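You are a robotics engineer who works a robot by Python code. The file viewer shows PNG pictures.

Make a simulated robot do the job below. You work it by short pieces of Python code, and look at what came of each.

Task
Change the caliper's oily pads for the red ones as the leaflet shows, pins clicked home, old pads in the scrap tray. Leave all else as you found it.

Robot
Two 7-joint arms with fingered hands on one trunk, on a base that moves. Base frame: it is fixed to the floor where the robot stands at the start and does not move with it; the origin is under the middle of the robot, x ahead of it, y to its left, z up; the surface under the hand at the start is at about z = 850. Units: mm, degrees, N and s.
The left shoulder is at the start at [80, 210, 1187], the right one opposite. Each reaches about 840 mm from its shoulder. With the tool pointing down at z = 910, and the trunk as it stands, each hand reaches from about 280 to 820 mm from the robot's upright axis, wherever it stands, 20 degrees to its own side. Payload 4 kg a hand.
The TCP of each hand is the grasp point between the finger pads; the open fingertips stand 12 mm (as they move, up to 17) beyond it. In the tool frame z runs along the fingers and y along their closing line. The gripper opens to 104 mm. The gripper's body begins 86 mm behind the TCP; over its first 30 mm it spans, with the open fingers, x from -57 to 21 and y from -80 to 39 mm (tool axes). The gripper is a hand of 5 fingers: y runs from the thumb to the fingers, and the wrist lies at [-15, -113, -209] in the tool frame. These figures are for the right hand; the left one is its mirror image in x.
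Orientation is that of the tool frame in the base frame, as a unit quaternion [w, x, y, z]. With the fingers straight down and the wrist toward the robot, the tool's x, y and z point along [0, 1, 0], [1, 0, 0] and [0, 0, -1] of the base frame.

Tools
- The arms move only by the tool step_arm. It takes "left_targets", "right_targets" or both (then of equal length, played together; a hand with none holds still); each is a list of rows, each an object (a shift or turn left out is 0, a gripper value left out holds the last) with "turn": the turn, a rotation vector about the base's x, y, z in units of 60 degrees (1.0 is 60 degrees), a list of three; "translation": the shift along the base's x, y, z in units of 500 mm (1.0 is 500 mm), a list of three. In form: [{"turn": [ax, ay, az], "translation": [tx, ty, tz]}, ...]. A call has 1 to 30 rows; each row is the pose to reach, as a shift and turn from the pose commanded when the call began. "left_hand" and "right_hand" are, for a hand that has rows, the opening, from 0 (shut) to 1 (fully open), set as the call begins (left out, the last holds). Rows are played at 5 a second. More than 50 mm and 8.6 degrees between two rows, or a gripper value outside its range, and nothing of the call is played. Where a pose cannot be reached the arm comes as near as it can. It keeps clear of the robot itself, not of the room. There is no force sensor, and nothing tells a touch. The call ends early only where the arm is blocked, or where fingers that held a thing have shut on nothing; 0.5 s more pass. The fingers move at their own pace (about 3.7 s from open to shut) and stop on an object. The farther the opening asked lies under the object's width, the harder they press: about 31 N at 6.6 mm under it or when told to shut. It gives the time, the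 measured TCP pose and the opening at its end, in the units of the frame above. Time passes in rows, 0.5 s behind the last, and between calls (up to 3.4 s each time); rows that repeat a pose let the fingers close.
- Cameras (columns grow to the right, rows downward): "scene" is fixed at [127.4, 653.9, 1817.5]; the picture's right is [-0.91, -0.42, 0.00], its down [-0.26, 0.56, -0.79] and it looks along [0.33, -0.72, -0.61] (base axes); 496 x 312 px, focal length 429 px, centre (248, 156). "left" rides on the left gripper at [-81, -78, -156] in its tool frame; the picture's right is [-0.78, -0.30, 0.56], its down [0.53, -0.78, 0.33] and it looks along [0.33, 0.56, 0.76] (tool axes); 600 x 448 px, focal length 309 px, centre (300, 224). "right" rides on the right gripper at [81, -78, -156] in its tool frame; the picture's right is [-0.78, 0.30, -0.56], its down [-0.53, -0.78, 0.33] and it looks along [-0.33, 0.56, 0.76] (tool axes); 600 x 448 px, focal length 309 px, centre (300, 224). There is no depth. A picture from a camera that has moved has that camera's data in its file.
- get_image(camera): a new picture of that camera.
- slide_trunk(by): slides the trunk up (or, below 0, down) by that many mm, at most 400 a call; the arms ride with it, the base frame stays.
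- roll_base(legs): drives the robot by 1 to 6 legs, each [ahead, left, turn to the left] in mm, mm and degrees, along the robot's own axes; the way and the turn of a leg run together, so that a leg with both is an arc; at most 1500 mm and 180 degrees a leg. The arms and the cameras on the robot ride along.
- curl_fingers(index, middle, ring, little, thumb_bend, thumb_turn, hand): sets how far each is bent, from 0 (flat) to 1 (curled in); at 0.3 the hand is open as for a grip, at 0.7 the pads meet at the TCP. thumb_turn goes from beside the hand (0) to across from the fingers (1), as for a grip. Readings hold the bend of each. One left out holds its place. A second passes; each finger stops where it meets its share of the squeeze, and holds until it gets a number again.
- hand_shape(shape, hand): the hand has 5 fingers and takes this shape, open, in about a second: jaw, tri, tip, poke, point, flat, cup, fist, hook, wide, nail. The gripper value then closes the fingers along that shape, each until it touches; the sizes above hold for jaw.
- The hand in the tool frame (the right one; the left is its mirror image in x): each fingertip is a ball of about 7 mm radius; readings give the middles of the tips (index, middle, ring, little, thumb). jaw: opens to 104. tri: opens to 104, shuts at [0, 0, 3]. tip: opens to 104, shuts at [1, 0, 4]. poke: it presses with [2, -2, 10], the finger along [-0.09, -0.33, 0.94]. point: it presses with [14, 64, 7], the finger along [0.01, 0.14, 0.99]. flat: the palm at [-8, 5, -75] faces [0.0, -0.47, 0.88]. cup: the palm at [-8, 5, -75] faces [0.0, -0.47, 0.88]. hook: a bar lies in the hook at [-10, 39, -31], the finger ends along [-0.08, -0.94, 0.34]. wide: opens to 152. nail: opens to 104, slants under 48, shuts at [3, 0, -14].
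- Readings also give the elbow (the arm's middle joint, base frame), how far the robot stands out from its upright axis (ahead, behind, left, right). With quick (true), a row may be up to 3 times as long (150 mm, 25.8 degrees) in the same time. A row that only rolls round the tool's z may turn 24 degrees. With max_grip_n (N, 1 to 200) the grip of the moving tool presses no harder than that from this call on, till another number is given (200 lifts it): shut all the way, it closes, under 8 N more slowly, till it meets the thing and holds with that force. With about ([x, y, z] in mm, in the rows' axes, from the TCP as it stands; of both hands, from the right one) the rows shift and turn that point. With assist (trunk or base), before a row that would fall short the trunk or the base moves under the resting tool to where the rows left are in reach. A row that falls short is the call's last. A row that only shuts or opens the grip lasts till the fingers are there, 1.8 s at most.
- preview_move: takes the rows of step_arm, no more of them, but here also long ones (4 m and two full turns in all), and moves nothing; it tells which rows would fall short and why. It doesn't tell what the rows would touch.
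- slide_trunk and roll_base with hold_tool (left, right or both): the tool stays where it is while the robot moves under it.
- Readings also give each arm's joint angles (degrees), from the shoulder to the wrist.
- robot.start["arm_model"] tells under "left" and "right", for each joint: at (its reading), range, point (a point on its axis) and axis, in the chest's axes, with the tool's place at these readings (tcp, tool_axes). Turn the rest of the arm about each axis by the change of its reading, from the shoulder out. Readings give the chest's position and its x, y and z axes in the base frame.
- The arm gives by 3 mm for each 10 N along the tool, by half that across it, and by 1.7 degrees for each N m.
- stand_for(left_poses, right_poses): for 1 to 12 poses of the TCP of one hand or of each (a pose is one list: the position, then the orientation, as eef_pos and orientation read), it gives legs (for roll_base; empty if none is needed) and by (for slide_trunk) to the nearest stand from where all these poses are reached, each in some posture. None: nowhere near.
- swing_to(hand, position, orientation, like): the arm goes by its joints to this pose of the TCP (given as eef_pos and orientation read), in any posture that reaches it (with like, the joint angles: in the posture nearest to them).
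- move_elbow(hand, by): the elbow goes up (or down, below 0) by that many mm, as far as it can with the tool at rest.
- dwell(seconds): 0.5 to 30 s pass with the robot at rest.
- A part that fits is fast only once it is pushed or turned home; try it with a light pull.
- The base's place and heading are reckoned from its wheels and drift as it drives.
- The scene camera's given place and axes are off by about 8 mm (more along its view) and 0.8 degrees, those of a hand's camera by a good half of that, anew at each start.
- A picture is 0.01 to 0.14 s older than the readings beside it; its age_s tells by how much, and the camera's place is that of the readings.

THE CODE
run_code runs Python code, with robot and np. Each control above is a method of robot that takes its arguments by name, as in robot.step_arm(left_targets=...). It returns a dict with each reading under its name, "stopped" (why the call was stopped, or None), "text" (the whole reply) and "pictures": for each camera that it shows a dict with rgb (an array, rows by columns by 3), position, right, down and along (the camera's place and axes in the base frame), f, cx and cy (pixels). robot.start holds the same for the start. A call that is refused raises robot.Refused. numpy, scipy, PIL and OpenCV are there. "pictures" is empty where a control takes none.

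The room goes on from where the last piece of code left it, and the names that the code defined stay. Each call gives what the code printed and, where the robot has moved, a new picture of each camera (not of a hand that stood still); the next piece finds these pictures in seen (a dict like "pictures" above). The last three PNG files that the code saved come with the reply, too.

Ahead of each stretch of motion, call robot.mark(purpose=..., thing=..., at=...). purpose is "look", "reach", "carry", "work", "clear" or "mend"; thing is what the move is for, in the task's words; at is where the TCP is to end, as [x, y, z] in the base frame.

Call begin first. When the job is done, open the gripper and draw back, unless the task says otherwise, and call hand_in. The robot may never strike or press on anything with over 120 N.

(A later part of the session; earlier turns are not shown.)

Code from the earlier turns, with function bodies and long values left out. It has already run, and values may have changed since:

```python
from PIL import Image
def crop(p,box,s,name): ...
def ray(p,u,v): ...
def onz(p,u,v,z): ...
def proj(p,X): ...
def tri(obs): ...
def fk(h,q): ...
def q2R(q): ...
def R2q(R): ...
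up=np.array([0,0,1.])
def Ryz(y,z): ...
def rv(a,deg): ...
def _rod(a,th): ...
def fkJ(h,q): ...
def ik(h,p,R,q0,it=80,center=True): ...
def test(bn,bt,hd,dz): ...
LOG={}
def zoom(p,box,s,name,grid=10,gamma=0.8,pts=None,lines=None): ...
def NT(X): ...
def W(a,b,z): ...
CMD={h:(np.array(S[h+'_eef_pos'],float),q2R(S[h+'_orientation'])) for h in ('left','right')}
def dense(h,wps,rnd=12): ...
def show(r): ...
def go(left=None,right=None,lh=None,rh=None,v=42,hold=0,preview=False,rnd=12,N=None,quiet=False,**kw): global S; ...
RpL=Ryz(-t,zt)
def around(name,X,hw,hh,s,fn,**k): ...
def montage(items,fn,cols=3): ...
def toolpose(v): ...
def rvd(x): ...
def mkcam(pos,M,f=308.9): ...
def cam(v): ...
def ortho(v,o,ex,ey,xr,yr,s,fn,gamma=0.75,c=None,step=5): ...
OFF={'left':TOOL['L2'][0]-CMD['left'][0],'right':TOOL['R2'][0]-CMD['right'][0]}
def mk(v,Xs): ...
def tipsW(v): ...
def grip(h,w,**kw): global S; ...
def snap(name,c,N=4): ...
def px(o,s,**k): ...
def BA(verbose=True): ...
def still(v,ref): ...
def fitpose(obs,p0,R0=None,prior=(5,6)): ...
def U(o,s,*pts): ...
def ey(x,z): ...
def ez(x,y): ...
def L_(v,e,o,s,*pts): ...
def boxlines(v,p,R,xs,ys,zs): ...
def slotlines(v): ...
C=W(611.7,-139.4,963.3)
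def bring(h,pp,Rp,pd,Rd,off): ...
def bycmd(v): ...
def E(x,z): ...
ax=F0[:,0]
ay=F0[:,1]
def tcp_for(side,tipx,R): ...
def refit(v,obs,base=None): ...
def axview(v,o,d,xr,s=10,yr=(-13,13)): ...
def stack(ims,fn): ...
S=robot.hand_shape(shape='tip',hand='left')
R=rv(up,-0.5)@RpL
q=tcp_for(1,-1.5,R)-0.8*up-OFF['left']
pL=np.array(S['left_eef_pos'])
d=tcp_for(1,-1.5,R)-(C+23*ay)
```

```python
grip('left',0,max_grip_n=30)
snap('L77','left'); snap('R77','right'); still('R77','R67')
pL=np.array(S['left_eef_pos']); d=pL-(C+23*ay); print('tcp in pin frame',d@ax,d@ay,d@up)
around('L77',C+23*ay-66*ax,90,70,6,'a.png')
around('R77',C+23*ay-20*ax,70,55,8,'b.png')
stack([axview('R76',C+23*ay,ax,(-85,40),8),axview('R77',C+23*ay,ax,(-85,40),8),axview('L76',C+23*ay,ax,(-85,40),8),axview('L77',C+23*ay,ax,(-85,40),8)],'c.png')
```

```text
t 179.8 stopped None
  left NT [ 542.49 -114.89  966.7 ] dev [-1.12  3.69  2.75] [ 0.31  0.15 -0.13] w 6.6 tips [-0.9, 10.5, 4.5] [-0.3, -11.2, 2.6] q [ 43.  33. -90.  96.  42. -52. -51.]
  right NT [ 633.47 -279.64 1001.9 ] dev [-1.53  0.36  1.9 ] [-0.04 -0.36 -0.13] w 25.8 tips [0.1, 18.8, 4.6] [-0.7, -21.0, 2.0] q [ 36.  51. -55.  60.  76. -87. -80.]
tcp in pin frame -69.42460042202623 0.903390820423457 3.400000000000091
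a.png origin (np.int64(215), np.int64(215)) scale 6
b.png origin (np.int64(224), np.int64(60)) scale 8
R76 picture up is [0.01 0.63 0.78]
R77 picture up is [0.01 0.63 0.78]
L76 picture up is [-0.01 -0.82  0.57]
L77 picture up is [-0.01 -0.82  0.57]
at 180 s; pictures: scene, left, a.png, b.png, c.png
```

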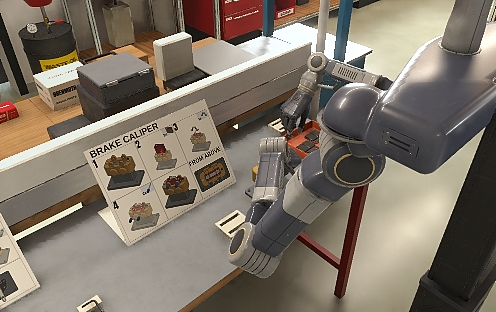

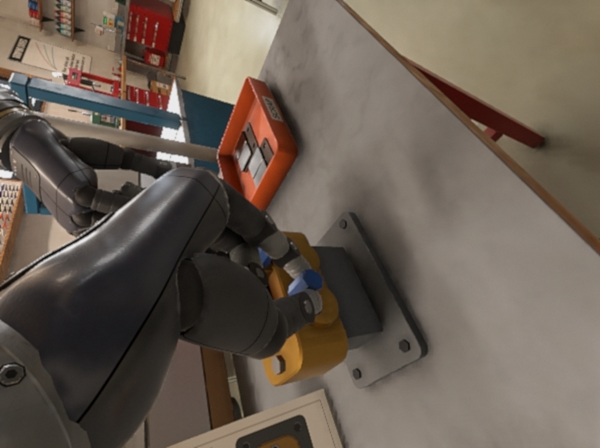

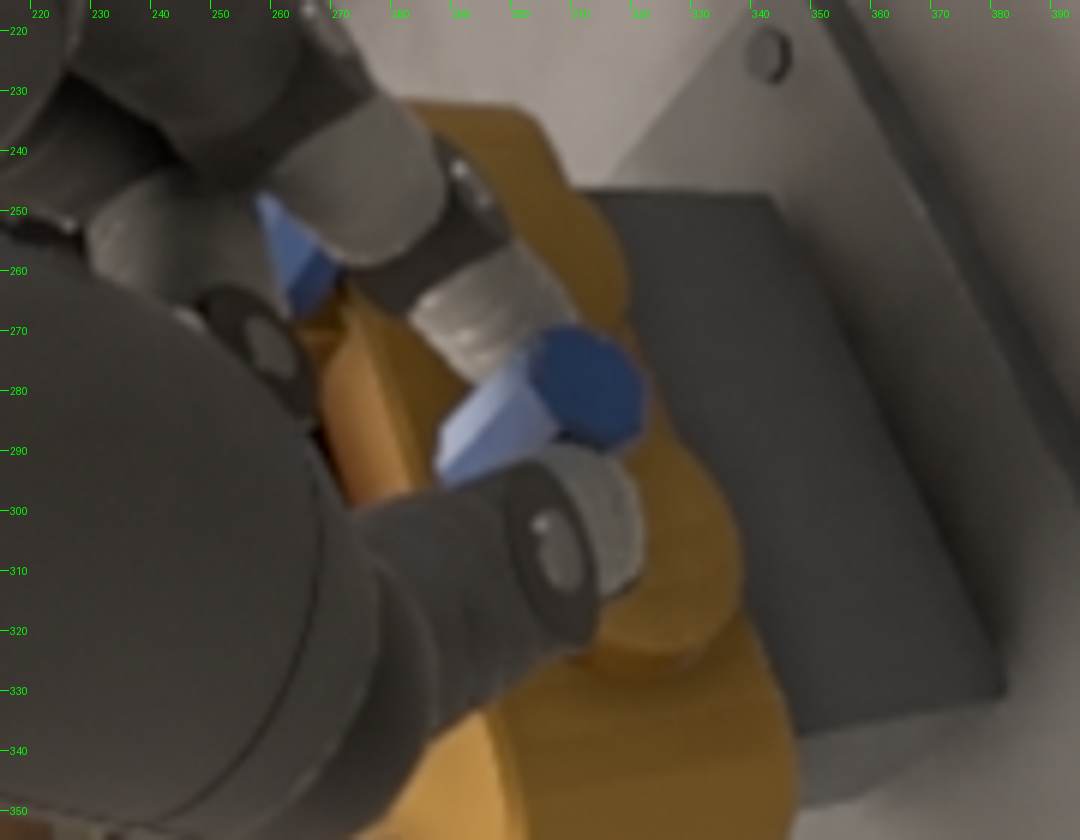

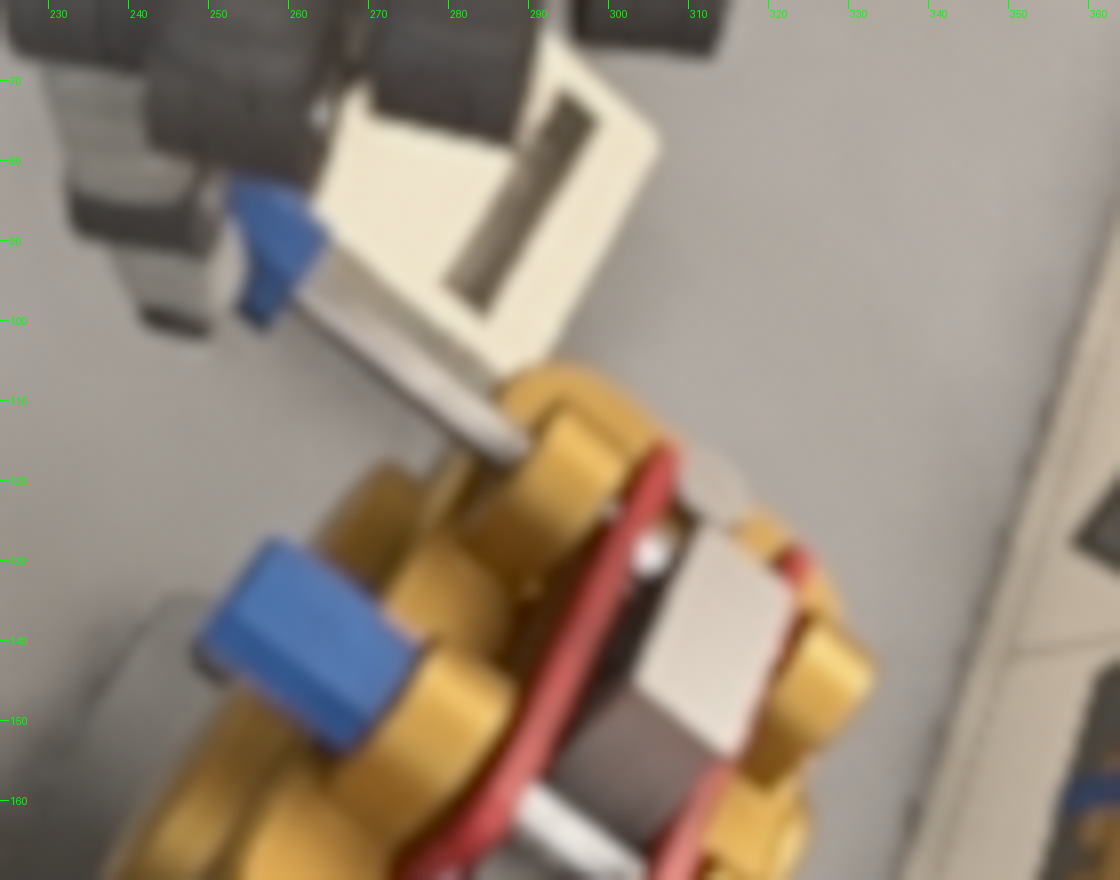

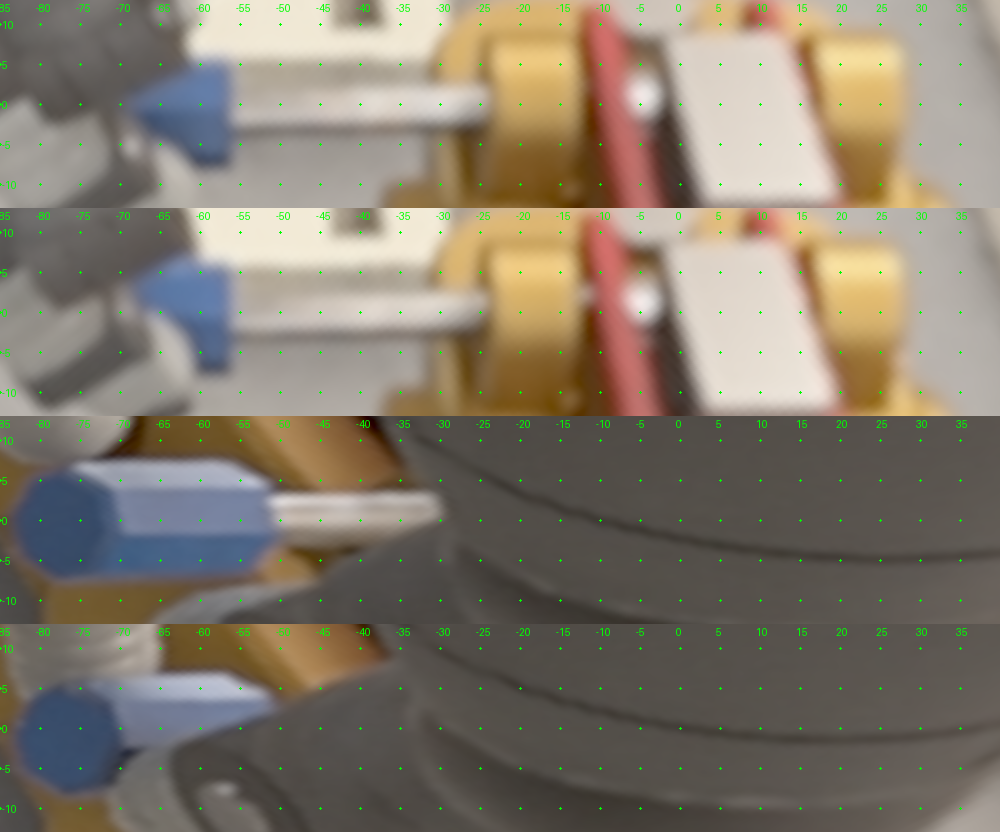

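```python
qL0=CMD['left'][0].copy(); pL0=np.array(S['left_eef_pos'])
robot.mark(purpose='work',thing='left pin',at=(pL0+32*ax).tolist())
go(left=[(qL0+24*ax,None)],v=5)
snap('L78','left'); snap('R78','right'); still('R78','R67')
pL=np.array(S['left_eef_pos']); d=pL-(C+23*ay); print('tcp in pin frame',d@ax,d@ay,d@up)
around('L78',C+23*ay-46*ax,90,70,6,'a.png')
around('R78',C+23*ay-20*ax,70,55,8,'b.png')
stack([axview('R77',C+23*ay,ax,(-85,40),8),axview('R78',C+23*ay,ax,(-85,40),8),axview('L77',C+23*ay,ax,(-85,40),8),axview('L78',C+23*ay,ax,(-85,40),8)],'c.png')
```

```text
t 181.7 stopped None
  left NT [ 557.17 -118.15  968.5 ] dev [-10.44   0.64   4.55] [ 0.16  0.71 -0.49] w 7.2 tips [-2.6, 9.2, 4.2] [-3.7, -11.9, 1.8] q [ 38.  36. -86.  91.  47. -51. -53.]
  right NT [ 632.49 -280.39 1001.8 ] dev [-2.51 -0.39  1.8 ] [-0.04 -0.36 -0.13] w 25.8 tips [0.1, 18.8, 4.6] [-0.7, -21.0, 2.0] q [ 36.  51. -55.  59.  76. -87. -81.]
tcp in pin frame -54.71089386635737 -2.225001641155804 5.2000000000000455
a.png origin (np.int64(215), np.int64(221)) scale 6
b.png origin (np.int64(225), np.int64(63)) scale 8
R77 picture up is [0.01 0.63 0.78]
R78 picture up is [0.01 0.63 0.78]
L77 picture up is [-0.01 -0.82  0.57]
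L78 picture up is [-0.01 -0.83  0.55]
at 182 s; pictures: scene, left, a.png, b.png, c.png
```

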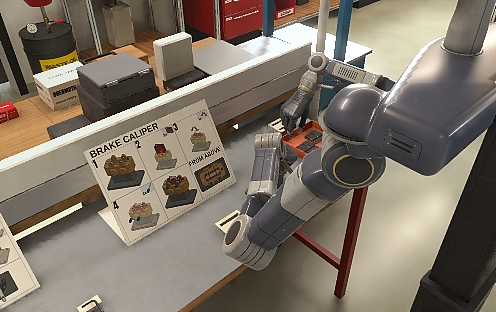

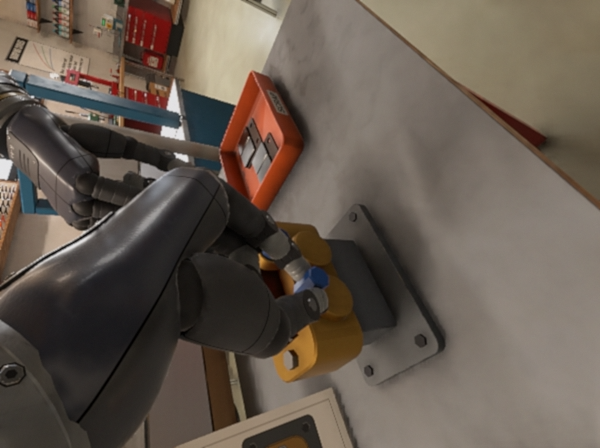

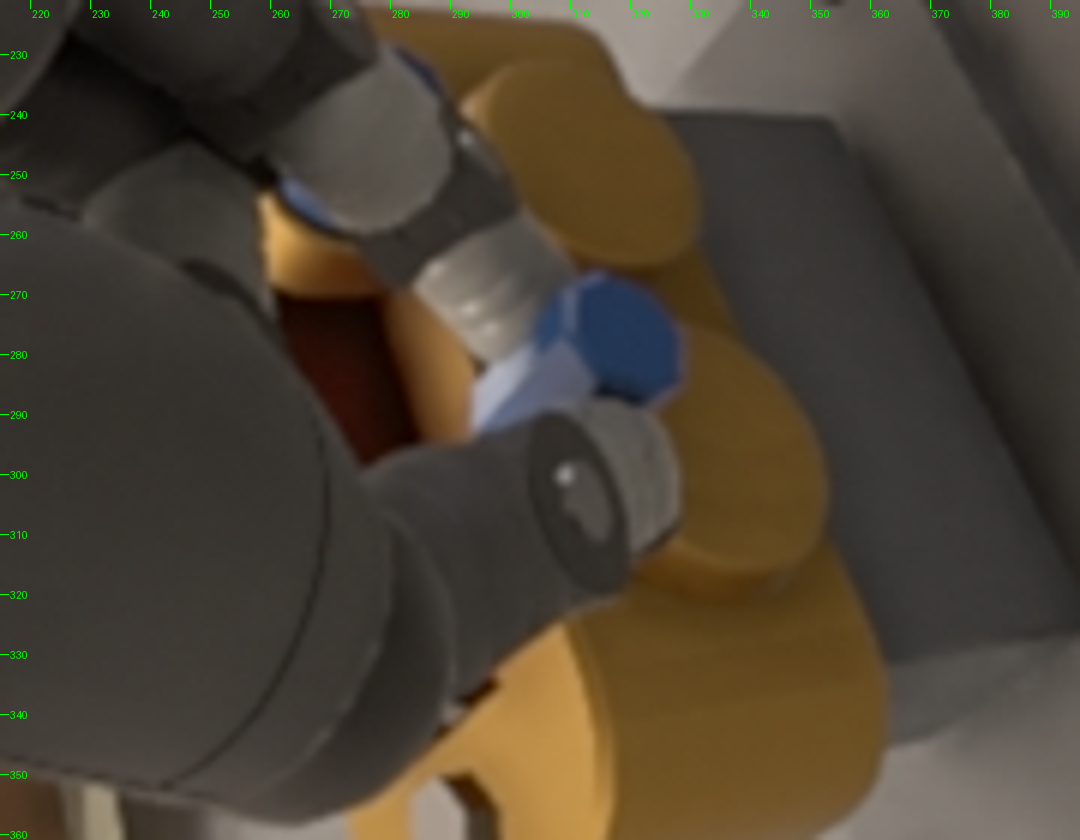

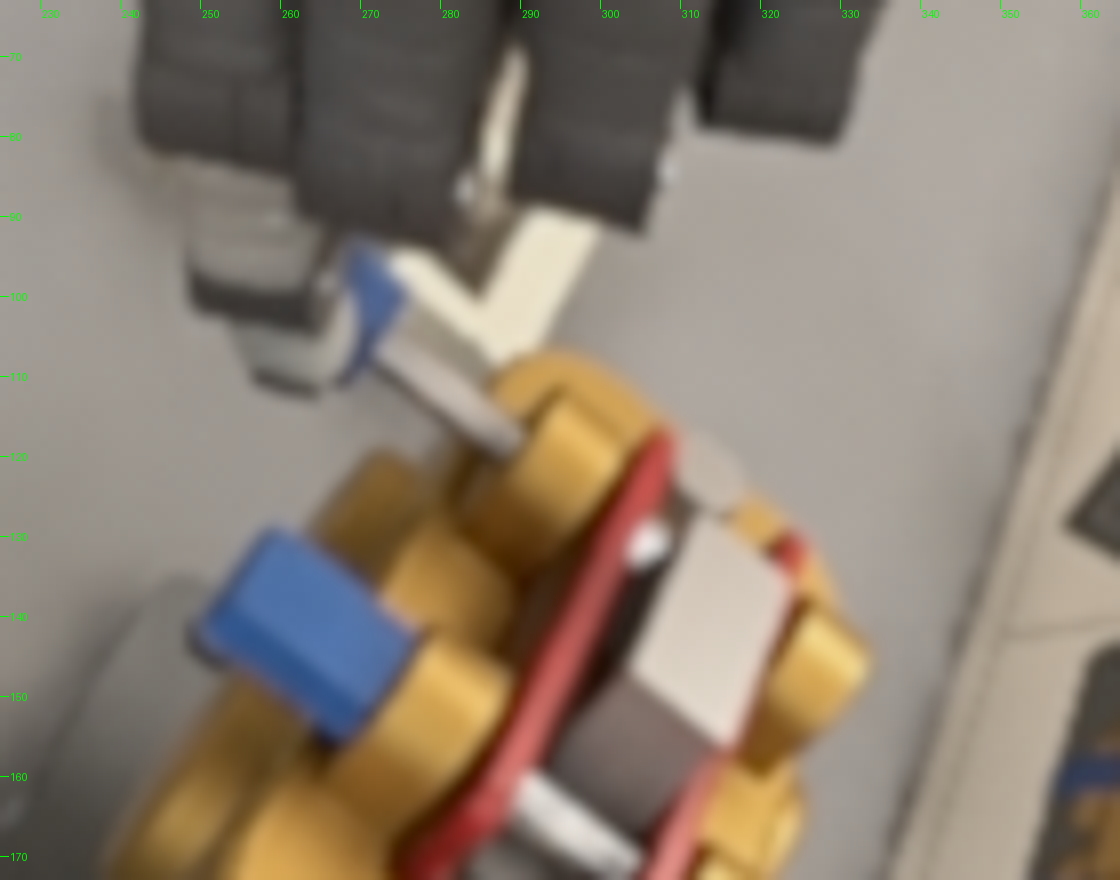

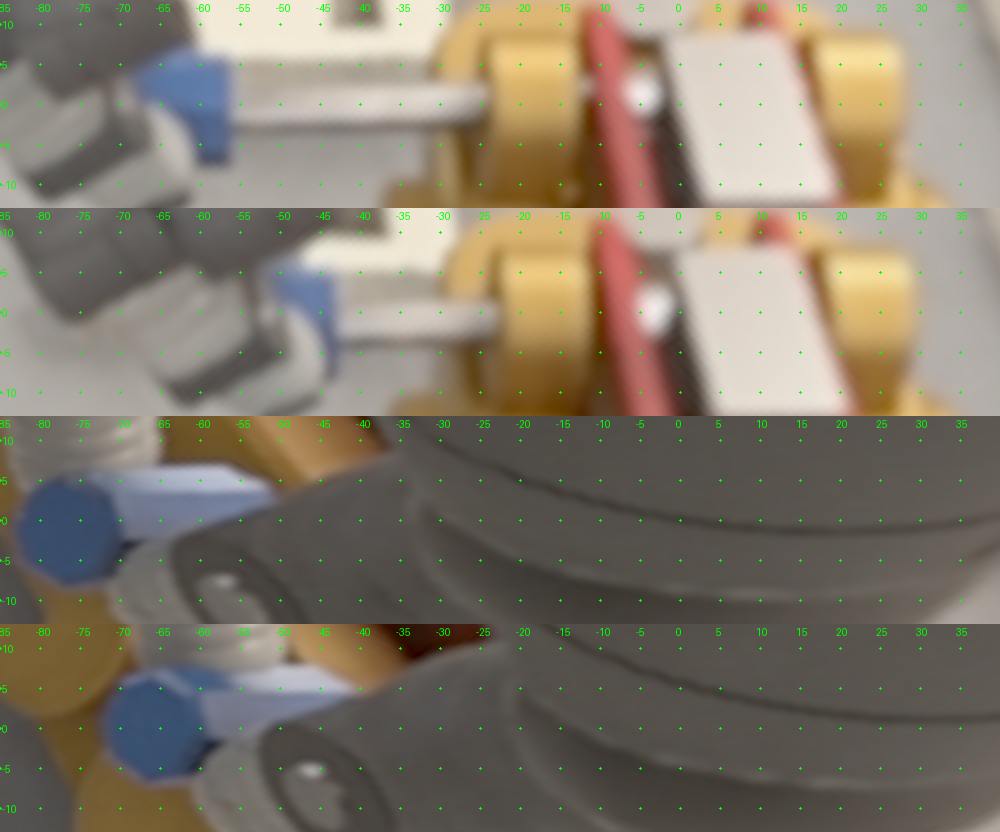

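```python
import cv2
snap('R79','right',N=12); still('R79','R67'); snap('L79','left',N=12)
def crop(v,box,s,g=0.7,M=None):
    im=np.asarray(LOG[v]['rgb']).astype(np.float32)
    if M is not None: im=cv2.warpAffine(im,M,(600,448),flags=cv2.INTER_CUBIC+cv2.WARP_INVERSE_MAP)
    x0,y0,x1,y1=box
    c=cv2.resize(im[y0:y1,x0:x1],None,fx=s,fy=s,interpolation=cv2.INTER_LANCZOS4)
    bl=cv2.GaussianBlur(c,(0,0),s*1.1); c=c+1.0*(c-bl)
    return Image.fromarray((255*(np.clip(c,0,255)/255)**g).astype(np.uint8))
def reg(v,ref,box):
    a=cv2.cvtColor(np.asarray(LOG[ref]['rgb']).astype(np.float32),cv2.COLOR_RGB2GRAY);b=cv2.cvtColor(np.asarray(LOG[v]['rgb']).astype(np.float32),cv2.COLOR_RGB2GRAY)
    m=np.zeros(a.shape,np.uint8);m[box[1]:box[3],box[0]:box[2]]=1
    M=np.eye(2,3,dtype=np.float32)
    cc,M=cv2.findTransformECC(a,b,M,cv2.MOTION_TRANSLATION,(3,200,1e-6),m,3);print(v,cc,M[:,2]);return M
box=(280,105,340,165)
ims=[crop('R77',box,11),crop('R79',box,11,M=reg('R79','R77',(230,150,285,225)))]
M_=Image.new('RGB',(1320,660));M_.paste(ims[0],(0,0));M_.paste(ims[1],(660,0));M_.save('a.png')
print([k for k in LOG])
for k in LOG:
    if k[0] in 'LR':
        try:
            d=LOG[k]['position']-C; print(k,np.round([d@ax,d@ay,d@up]),end=' | ')
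        except Exception as e: pass
```

```text
R79 0.9928217719818048 [0.61 1.49]
['L0', 'R0', 'L1', 'R1', 'S1', 'L2', 'R2', 'L3', 'R3', 'L4', 'R4', 'L5', 'R5', 'L5b', 'L6', 'R6', 'L7', 'R7', 'L8', 'R8', 'R9', 'L9', 'R10', 'L10', 'R11', 'L11', 'R12', 'L12', 'R13', 'L13', 'R14', 'L14', 'R15', 'L15', 'R16', 'L16', 'R17', 'L17', 'R18', 'L18', 'R19', 'L19', 'R20', 'L20', 'S20', 'R21', 'L21', 'R22', 'L22', 'R23', 'L23', 'R24', 'L24', 'R25', 'L25', 'R26', 'L26', 'R27', 'L27', 'R28', 'L28', 'R29', 'L29', 'R30', 'L30', 'R31', 'L31', 'R32', 'L32', 'R33', 'L33', 'L34', 'R34', 'L35', 'L36', 'L37', 'R37', 'L38', 'R38', 'L39', 'R39', 'L40', 'R40', 'L41', 'R41', 'L42', 'L43', 'L44', 'R44', 'L45', 'R45', 'L46', 'R46', 'L47', 'R47', 'L48', 'R48', 'R49', 'L49', 'S49', 'R50', 'R51', 'L51', 'R52', 'L52', 'R53', 'L53', 'R54', 'L54', 'R55', 'L55', 'R56', 'L56', 'R57', 'L57', 'R58', 'L58', 'R59', 'L59', 'R60', 'L60', 'R61', 'L61', 'L62', 'R62', 'L63', 'R63', 'L64', 'R64', 'L65', 'R65', 'L66', 'R66', 'L67', 'R67', 'L68', 'R68', 'L69', 'R69', 'L70', 'R70', 'L71', 'R71', 'L72', 'R72', 'L73', 'R73', 'L74', 'R74', 'L75', 'R75', 'S75', 'L76', 'R76', 'L77', 'R77', 'L78', 'R78', 'R79', 'L79']
L0 [-130.  255.  315.] | R0 [-179.  -72.  282.] | L1 [-20. -45. 314.] | R1 [-195. -327.  280.] | L2 [-207.  100.  160.] | R2 [-205. -210.  146.] | L3 [-174.   98.  111.] | R3 [-205. -210.  144.] | L4 [-174.   99.  111.] | R4 [-205. -210.  144.] | L5 [-189.  100.  111.] | R5 [-203. -209.  145.] | L5b [-189.  100.  111.] | L6 [-249.   97.  112.] | R6 [-205. -211.  146.] | L7 [-250.  132.    6.] | R7 [-205. -211.  146.] | L8 [-147.  241.  225.] | R8 [-177. -100.  111.] | R9 [-175. -101.  110.] | L9 [-148.  240.  224.] | R10 [-190. -102.  107.] | L10 [-148.  240.  224.] | R11 [-248. -101.  110.] | L11 [-149.  242.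  225.] | R12 [-80. -78. 200.] | L12 [-149.  241.  224.] | R13 [-79. -77. 170.] | L13 [-145.  240.  224.] | R14 [-80. -78. 205.] | L14 [-146.  240.  224.] | R15 [-127. -221.   70.] | L15 [-146.  240.  224.] | R16 [-88.  83. 184.] | L16 [-146.  240.  224.] | R17 [-50.  78. 166.] | L17 [-146.  240.  224.] | R18 [-55.  81. 165.] | L18 [-145.  240.  224.] | R19 [-55.  80. 228.] | L19 [-146.  240.  224.] | R20 [-55.  80. 227.] | L20 [-146.  241.  224.] | R21 [-88.  79. 182.] | L21 [-146.  240.  224.] | R22 [-89.  82. 159.] | L22 [-146.  241.  224.] | R23 [-88.  82. 191.] | L23 [-146.  241.  224.] | R24 [-88.  81. 232.] | L24 [-145.  240.  224.] | R25 [ -74. -263.   24.] | L25 [-146.  240.  224.] | R26 [60. 52. 82.] | L26 [-145.  241.  224.] | R27 [67. 52. 61.] | L27 [-146.  241.  224.] | R28 [65. 52. 68.] | L28 [-146.  241.  224.] | R29 [66. 53. 79.] | L29 [-146.  241.  224.] | R30 [63. 50. 43.] | L30 [-148.  241.  224.] | R31 [64. 51. 41.] | L31 [-149.  241.  224.] | R32 [63. 51. 51.] | L32 [-149.  241.  223.] | R33 [   4. -182.   48.] | L33 [-148.  241.  224.] | L34 [  7. 280. 130.] | R34 [   2. -200.  167.] | L35 [  7. 281. 103.] | L36 [  8. 282. 126.] | L37 [-87. -81. 231.] | R37 [   2. -201.  166.] | L38 [-101.  -78.  202.] | R38 [   2. -201.  166.] | L39 [-102.  -79.  178.] | R39 [   2. -201.  166.] | L40 [-101.  -78.  154.] | R40 [   2. -201.  166.] | L41 [-105.  117.  129.] | R41 [   2. -200.  167.] | L42 [-104.  117.  106.] | L43 [-104.  118.  126.] | L44 [-67. -83. 231.] | R44 [   2. -201.  167.] | L45 [-69. -84. 206.] | R45 [   2. -201.  167.] | L46 [-69. -83. 184.] | R46 [   2. -201.  167.] | L47 [-70. -85. 166.] | R47 [   3. -202.  167.] | L48 [-62. 220. 195.] | R48 [-127. -218.   92.] | R49 [-127. -218.   92.] | L49 [-62. 220. 195.] | R50 [ -76. -218.   68.] | R51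 [-82. -78. 208.] | L51 [-62. 222. 196.] | R52 [-81. -80. 172.] | L52 [-62. 222. 196.] | R53 [-260. -128.   35.] | L53 [-61. 221. 195.] | R54 [-258. -128.   16.] | L54 [-61. 221. 195.] | R55 [-258. -127.   14.] | L55 [-61. 221. 195.] | R56 [-257. -129.   28.] | L56 [-61. 221. 195.] | R57 [-241. -101.  112.] | L57 [-61. 221. 195.] | R58 [-205. -102.  110.] | L58 [-61. 222. 194.] | R59 [-175. -102.  111.] | L59 [-62. 221. 195.] | R60 [-172. -101.  112.] | L60 [-63. 220. 196.] | R61 [-179. -102.  110.] | L61 [-60. 222. 195.] | L62 [-237.  126.   37.] | R62 [ -58. -219.  193.] | L63 [-239.  126.   18.] | R63 [ -58. -219.  193.] | L64 [-239.  125.   20.] | R64 [ -58. -219.  193.] | L65 [-241.  126.   31.] | R65 [ -58. -219.  193.] | L66 [-241.  126.   31.] | R66 [ -58. -219.  193.] | L67 [-232.  115.  110.] | R67 [ -58. -219.  193.] | L68 [-218.  109.  111.] | R68 [ -59. -219.  193.] | L69 [-224.  109.  110.] | R69 [ -58. -220.  192.] | L70 [-224.  109.  110.] | R70 [ -58. -220.  192.] | L71 [-212.  104.  124.] | R71 [ -58. -220.  192.] | L72 [-196.  103.  124.] | R72 [ -58. -220.  192.] | L73 [-191.  103.  122.] | R73 [ -58. -220.  193.] | L74 [-189.  104.  122.] | R74 [ -58. -220.  192.] | L75 [-189.  104.  122.] | R75 [ -58. -220.  192.] | L76 [-207.  100.  111.] | R76 [ -58. -220.  192.] | L77 [-208.  100.  111.] | R77 [ -58. -220.  192.] | L78 [-191.   99.  115.] | R78 [ -60. -219.  193.] | R79 [ -60. -219.  193.] | L79 [-191.   99.  115.] |
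at 182 s; pictures: a.png
```

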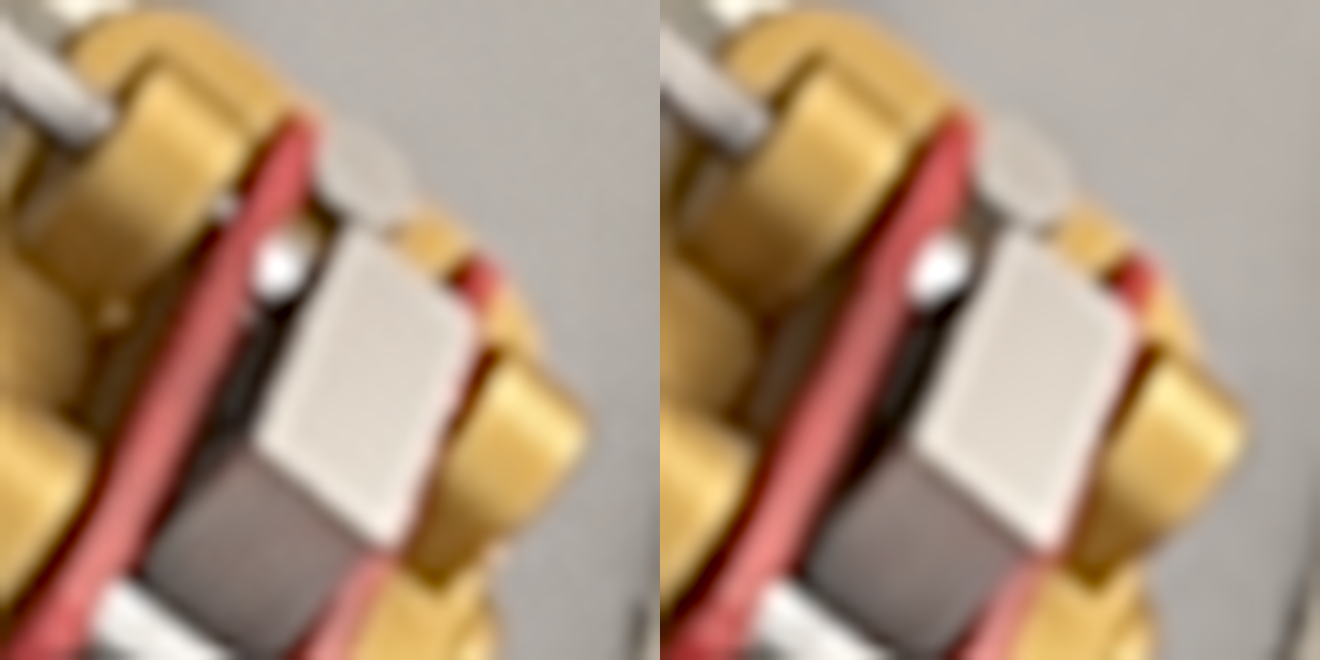

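```python
def cr(v,X,hw,s,g=0.7):
    u,w=proj(LOG[v],X).round().astype(int)
    u=int(np.clip(u,hw,600-hw));w=int(np.clip(w,hw,448-hw))
    im=crop(v,(u-hw,w-hw,u+hw,w+hw),s,g)
    from PIL import ImageDraw
    ImageDraw.Draw(im).text((4,4),v,fill=(0,255,0));return im
def sheet(ims,cols,fn):
    w,h=ims[0].size;rows=(len(ims)+cols-1)//cols
    M=Image.new('RGB',(w*cols,h*rows))
    for i,im in enumerate(ims): M.paste(im,((i%cols)*w,(i//cols)*h))
    M.save(fn)
sheet([cr(v,C,45,5) for v in ('L1','R0','L8','L11','L48','L53')],3,'a.png')
sheet([cr(v,C,45,5) for v in ('L57','L58','L59','L61','R48','R50')],3,'b.png')
sheet([cr(v,C,45,5) for v in ('R62','R70','R71','R72','R73','R74')],3,'c.png')
```

```text
at 182 s; pictures: a.png, b.png, c.png
```

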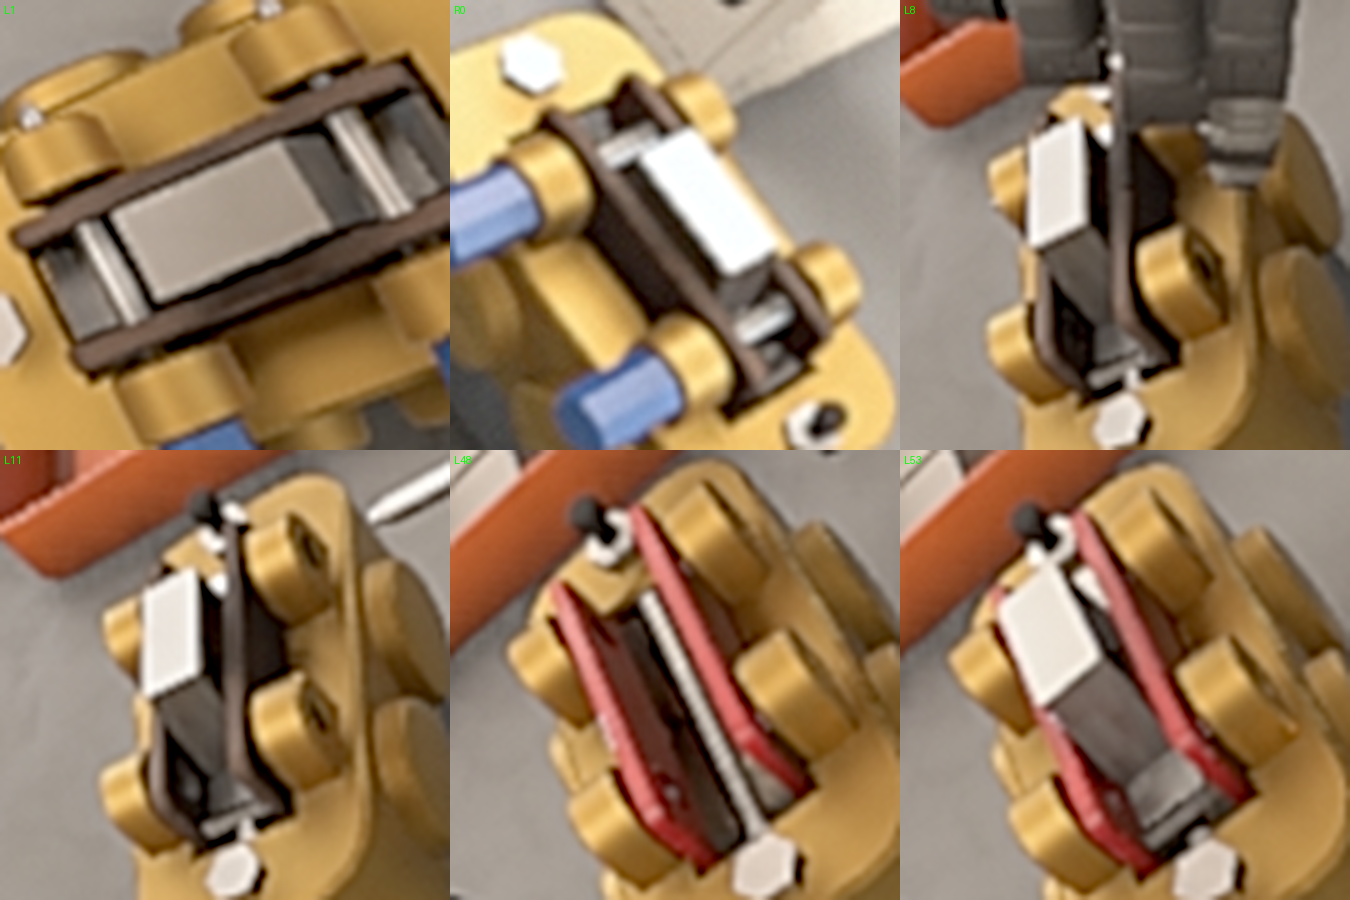

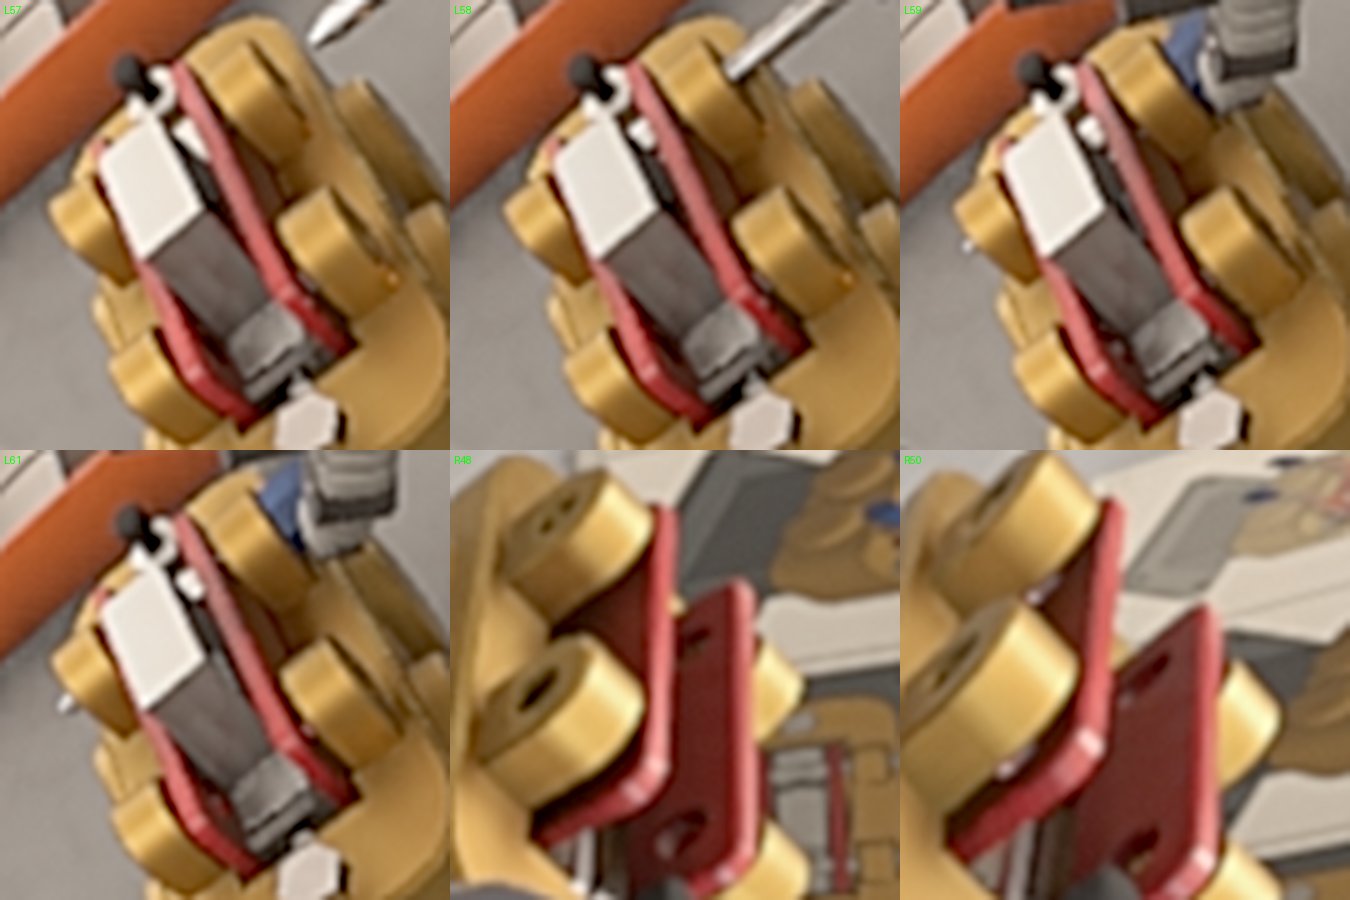

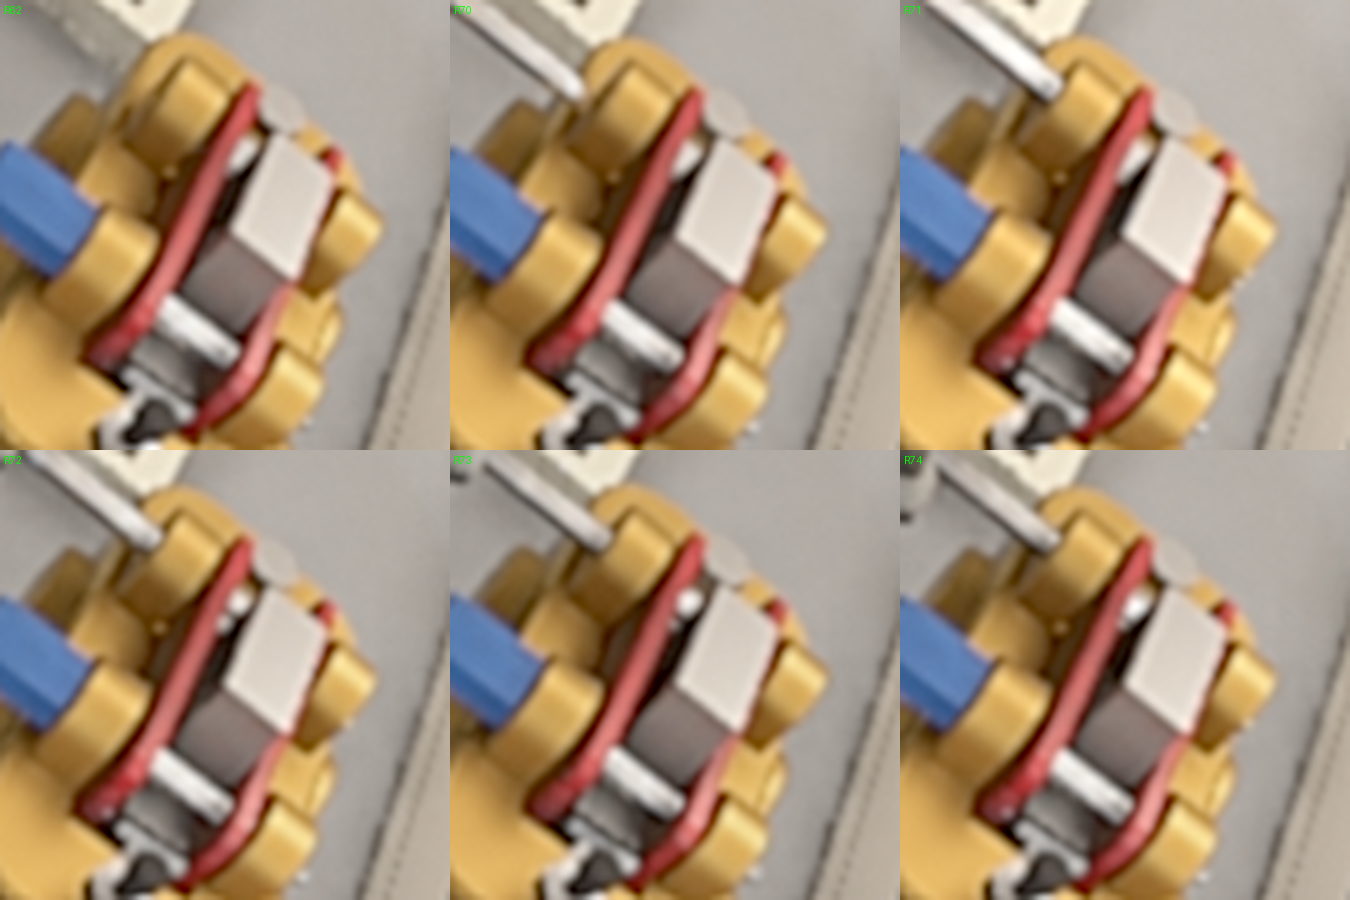

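```python
go(left=[(qL0+23*ax+2.6*ay-2.4*up,None)],N=4)
snap('L80','left'); snap('R80','right'); still('R80','R67')
pL=np.array(S['left_eef_pos']); d=pL-(C+23*ay); print('tcp in pin frame',d@ax,d@ay,d@up)
around('L80',C+23*ay-46*ax,90,70,6,'a.png')
around('R80',C+23*ay-20*ax,70,55,8,'b.png')
stack([axview('R79',C+23*ay,ax,(-85,40),8),axview('R80',C+23*ay,ax,(-85,40),8),axview('L79',C+23*ay,ax,(-85,40),8),axview('L80',C+23*ay,ax,(-85,40),8)],'c.png')
```

```text
t 182.5 stopped None
  left NT [ 557.2 -117.7  968.2] dev [-9.43 -1.52  6.65] [-0.12  0.52 -0.69] w 7.2 tips [-2.6, 9.2, 4.2] [-3.4, -11.7, 2.0] q [ 38.  36. -87.  92.  47. -51. -53.]
  right NT [ 632.32 -281.01 1001.7 ] dev [-2.68 -1.01  1.7 ] [-0.04 -0.36 -0.13] w 25.8 tips [0.1, 18.8, 4.6] [-0.7, -21.0, 2.0] q [ 36.  51. -55.  59.  76. -87. -81.]
tcp in pin frame -54.68932005132836 -1.7783087147454228 4.900000000000091
a.png origin (np.int64(213), np.int64(219)) scale 6
b.png origin (np.int64(224), np.int64(62)) scale 8
R79 picture up is [0.01 0.63 0.78]
R80 picture up is [0.01 0.63 0.78]
L79 picture up is [-0.01 -0.83  0.55]
L80 picture up is [-0.01 -0.83  0.56]
at 183 s; pictures: scene, a.png, b.png, c.png
```

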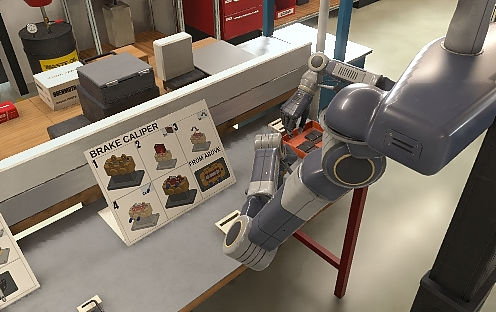

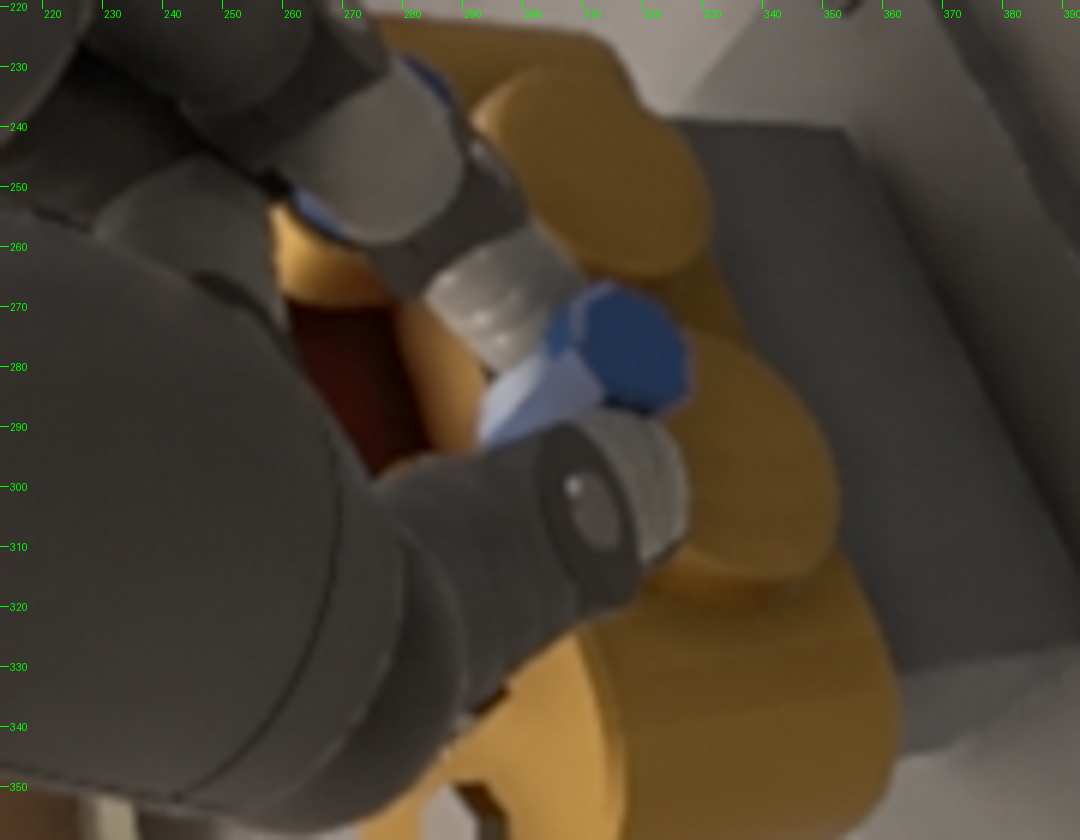

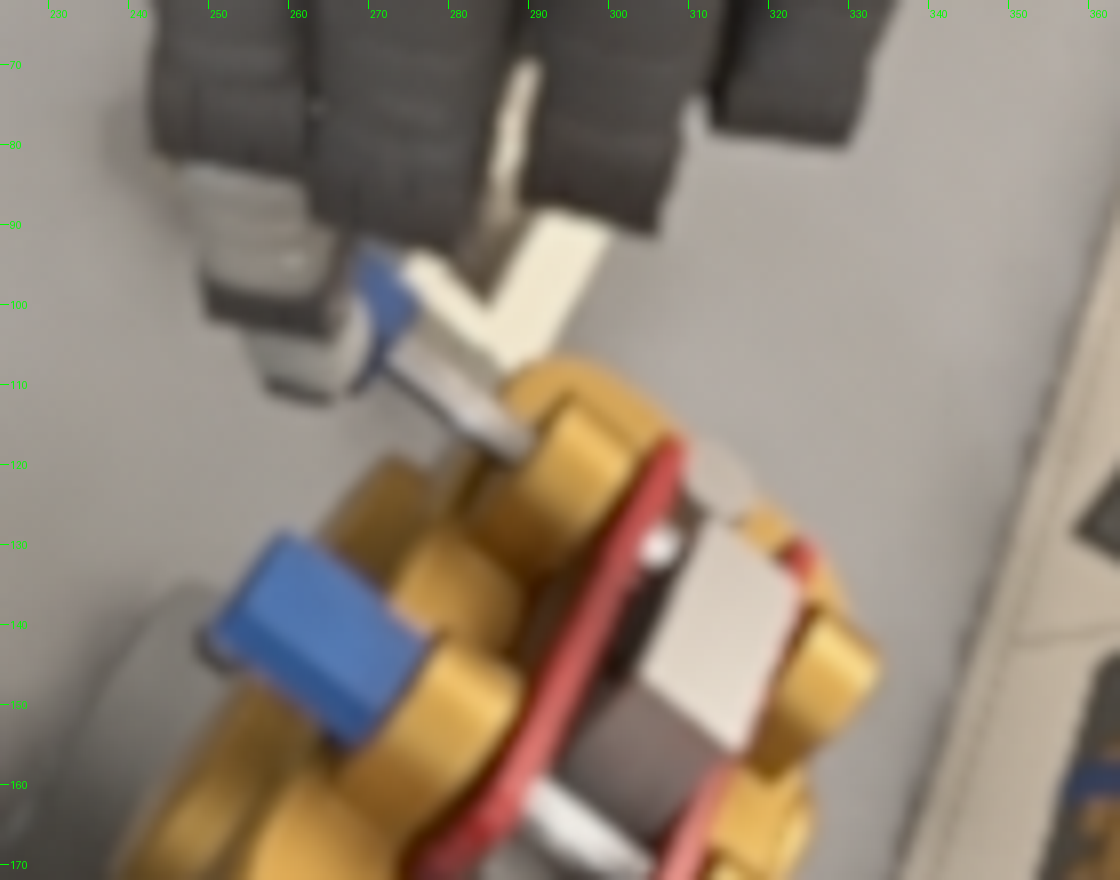

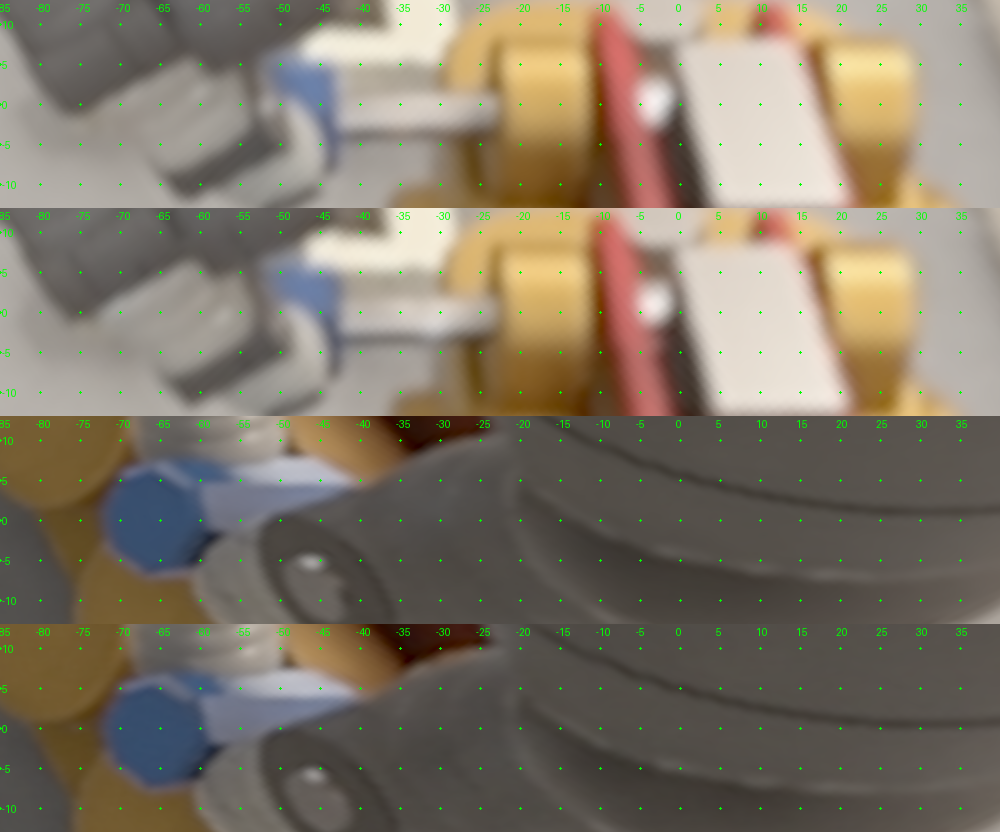

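```python
p=cam('R77')
def rayz(p,u,v,z):
    d=p['along']+p['right']*(u-p['cx'])/p['f']+p['down']*(v-p['cy'])/p['f']
    return p['position']+d*(z-p['position'][2])/d[2]
def CF(X): d=np.array(X)-C; return np.round([d@ax,d@ay,d@up],1)
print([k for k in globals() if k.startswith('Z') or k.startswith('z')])
for z in (850,860,870): print(z,CF(rayz(p,326,208,z)),CF(rayz(p,372,63,z)))
print(CF(CMD['right'][0]),CF(S['right_eef_pos']))
qR=C+46*ax-40*ay+60*up
go(right=[(qR,None)],left=[(qL0+14*ax,None)],preview=True)
print(S['text'])
```

```text
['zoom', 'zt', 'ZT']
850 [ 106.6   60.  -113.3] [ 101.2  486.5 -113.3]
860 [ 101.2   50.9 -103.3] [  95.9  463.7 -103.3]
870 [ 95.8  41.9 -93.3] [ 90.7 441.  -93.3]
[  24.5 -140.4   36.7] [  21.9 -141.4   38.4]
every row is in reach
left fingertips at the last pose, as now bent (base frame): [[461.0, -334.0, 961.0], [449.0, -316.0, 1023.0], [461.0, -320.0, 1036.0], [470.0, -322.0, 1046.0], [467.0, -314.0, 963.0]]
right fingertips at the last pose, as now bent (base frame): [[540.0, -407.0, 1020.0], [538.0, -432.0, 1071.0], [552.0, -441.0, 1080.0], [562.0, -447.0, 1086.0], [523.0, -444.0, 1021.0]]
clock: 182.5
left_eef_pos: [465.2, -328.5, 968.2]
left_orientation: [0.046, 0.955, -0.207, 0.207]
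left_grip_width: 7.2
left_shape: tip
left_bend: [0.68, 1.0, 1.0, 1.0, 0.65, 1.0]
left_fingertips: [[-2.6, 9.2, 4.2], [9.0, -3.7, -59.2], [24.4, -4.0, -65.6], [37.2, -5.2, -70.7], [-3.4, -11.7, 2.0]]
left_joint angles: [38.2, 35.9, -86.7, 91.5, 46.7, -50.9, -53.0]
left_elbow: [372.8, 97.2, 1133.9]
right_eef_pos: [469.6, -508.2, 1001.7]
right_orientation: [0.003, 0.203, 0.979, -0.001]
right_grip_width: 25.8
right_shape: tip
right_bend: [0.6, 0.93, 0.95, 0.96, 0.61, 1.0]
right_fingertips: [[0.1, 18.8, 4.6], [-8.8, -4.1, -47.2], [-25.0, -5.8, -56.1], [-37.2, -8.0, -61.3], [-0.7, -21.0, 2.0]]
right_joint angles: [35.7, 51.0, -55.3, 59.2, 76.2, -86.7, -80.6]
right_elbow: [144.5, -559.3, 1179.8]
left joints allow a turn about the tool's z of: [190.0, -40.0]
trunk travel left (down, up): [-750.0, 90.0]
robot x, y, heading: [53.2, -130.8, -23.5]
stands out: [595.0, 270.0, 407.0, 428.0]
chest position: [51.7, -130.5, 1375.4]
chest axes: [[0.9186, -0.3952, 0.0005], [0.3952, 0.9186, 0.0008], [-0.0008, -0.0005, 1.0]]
at 183 s; pictures: scene
```

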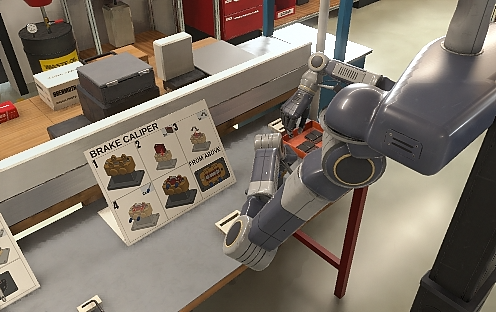

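```python
robot.mark(purpose='look',thing='left pin',at=qR.tolist())
go(right=[(qR,None)],left=[(qL0+14*ax,None)],v=25)
snap('L81','left',N=8); snap('R81','right',N=12)
pL=np.array(S['left_eef_pos']); d=pL-(C+23*ay); print('tcp in pin frame',d@ax,d@ay,d@up); print(S['chest axes'],S['chest position'])
cr('R81',C,60,9).save('b.png')
stack([axview('R80',C+23*ay,ax,(-85,40),8),axview('R81',C+23*ay,ax,(-85,40),8),axview('L80',C+23*ay,ax,(-85,40),8),axview('L81',C+23*ay,ax,(-85,40),8)],'c.png')
```

```text
t 184.1 stopped None
  left NT [ 555.58 -116.98  967.4 ] dev [-2.03  1.72  3.45] [-0.02 -0.04 -0.09] w 7.1 tips [-1.2, 9.0, 4.3] [-1.5, -11.9, 1.3] q [ 39.  35. -88.  93.  44. -51. -52.]
  right NT [ 657.19 -180.25 1025.7 ] dev [-0.16 -0.45  2.4 ] [-0.18 -0.27 -0.13] w 25.8 tips [0.1, 18.8, 4.6] [-0.7, -21.0, 2.0] q [ 22.  56. -55.  57.  77. -81. -70.]
tcp in pin frame -56.31188053800625 -1.073115502163503 4.100000000000023
[[0.9186, -0.3951, -0.0025], [0.3951, 0.9186, 0.0004], [0.0022, -0.0013, 1.0]] [54.7, -133.3, 1376.2]
R80 picture up is [0.01 0.63 0.78]
R81 picture up is [0.01 0.84 0.54]
L80 picture up is [-0.01 -0.83  0.56]
L81 picture up is [-0.01 -0.83  0.56]
at 184 s; pictures: scene, right, b.png, c.png
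```

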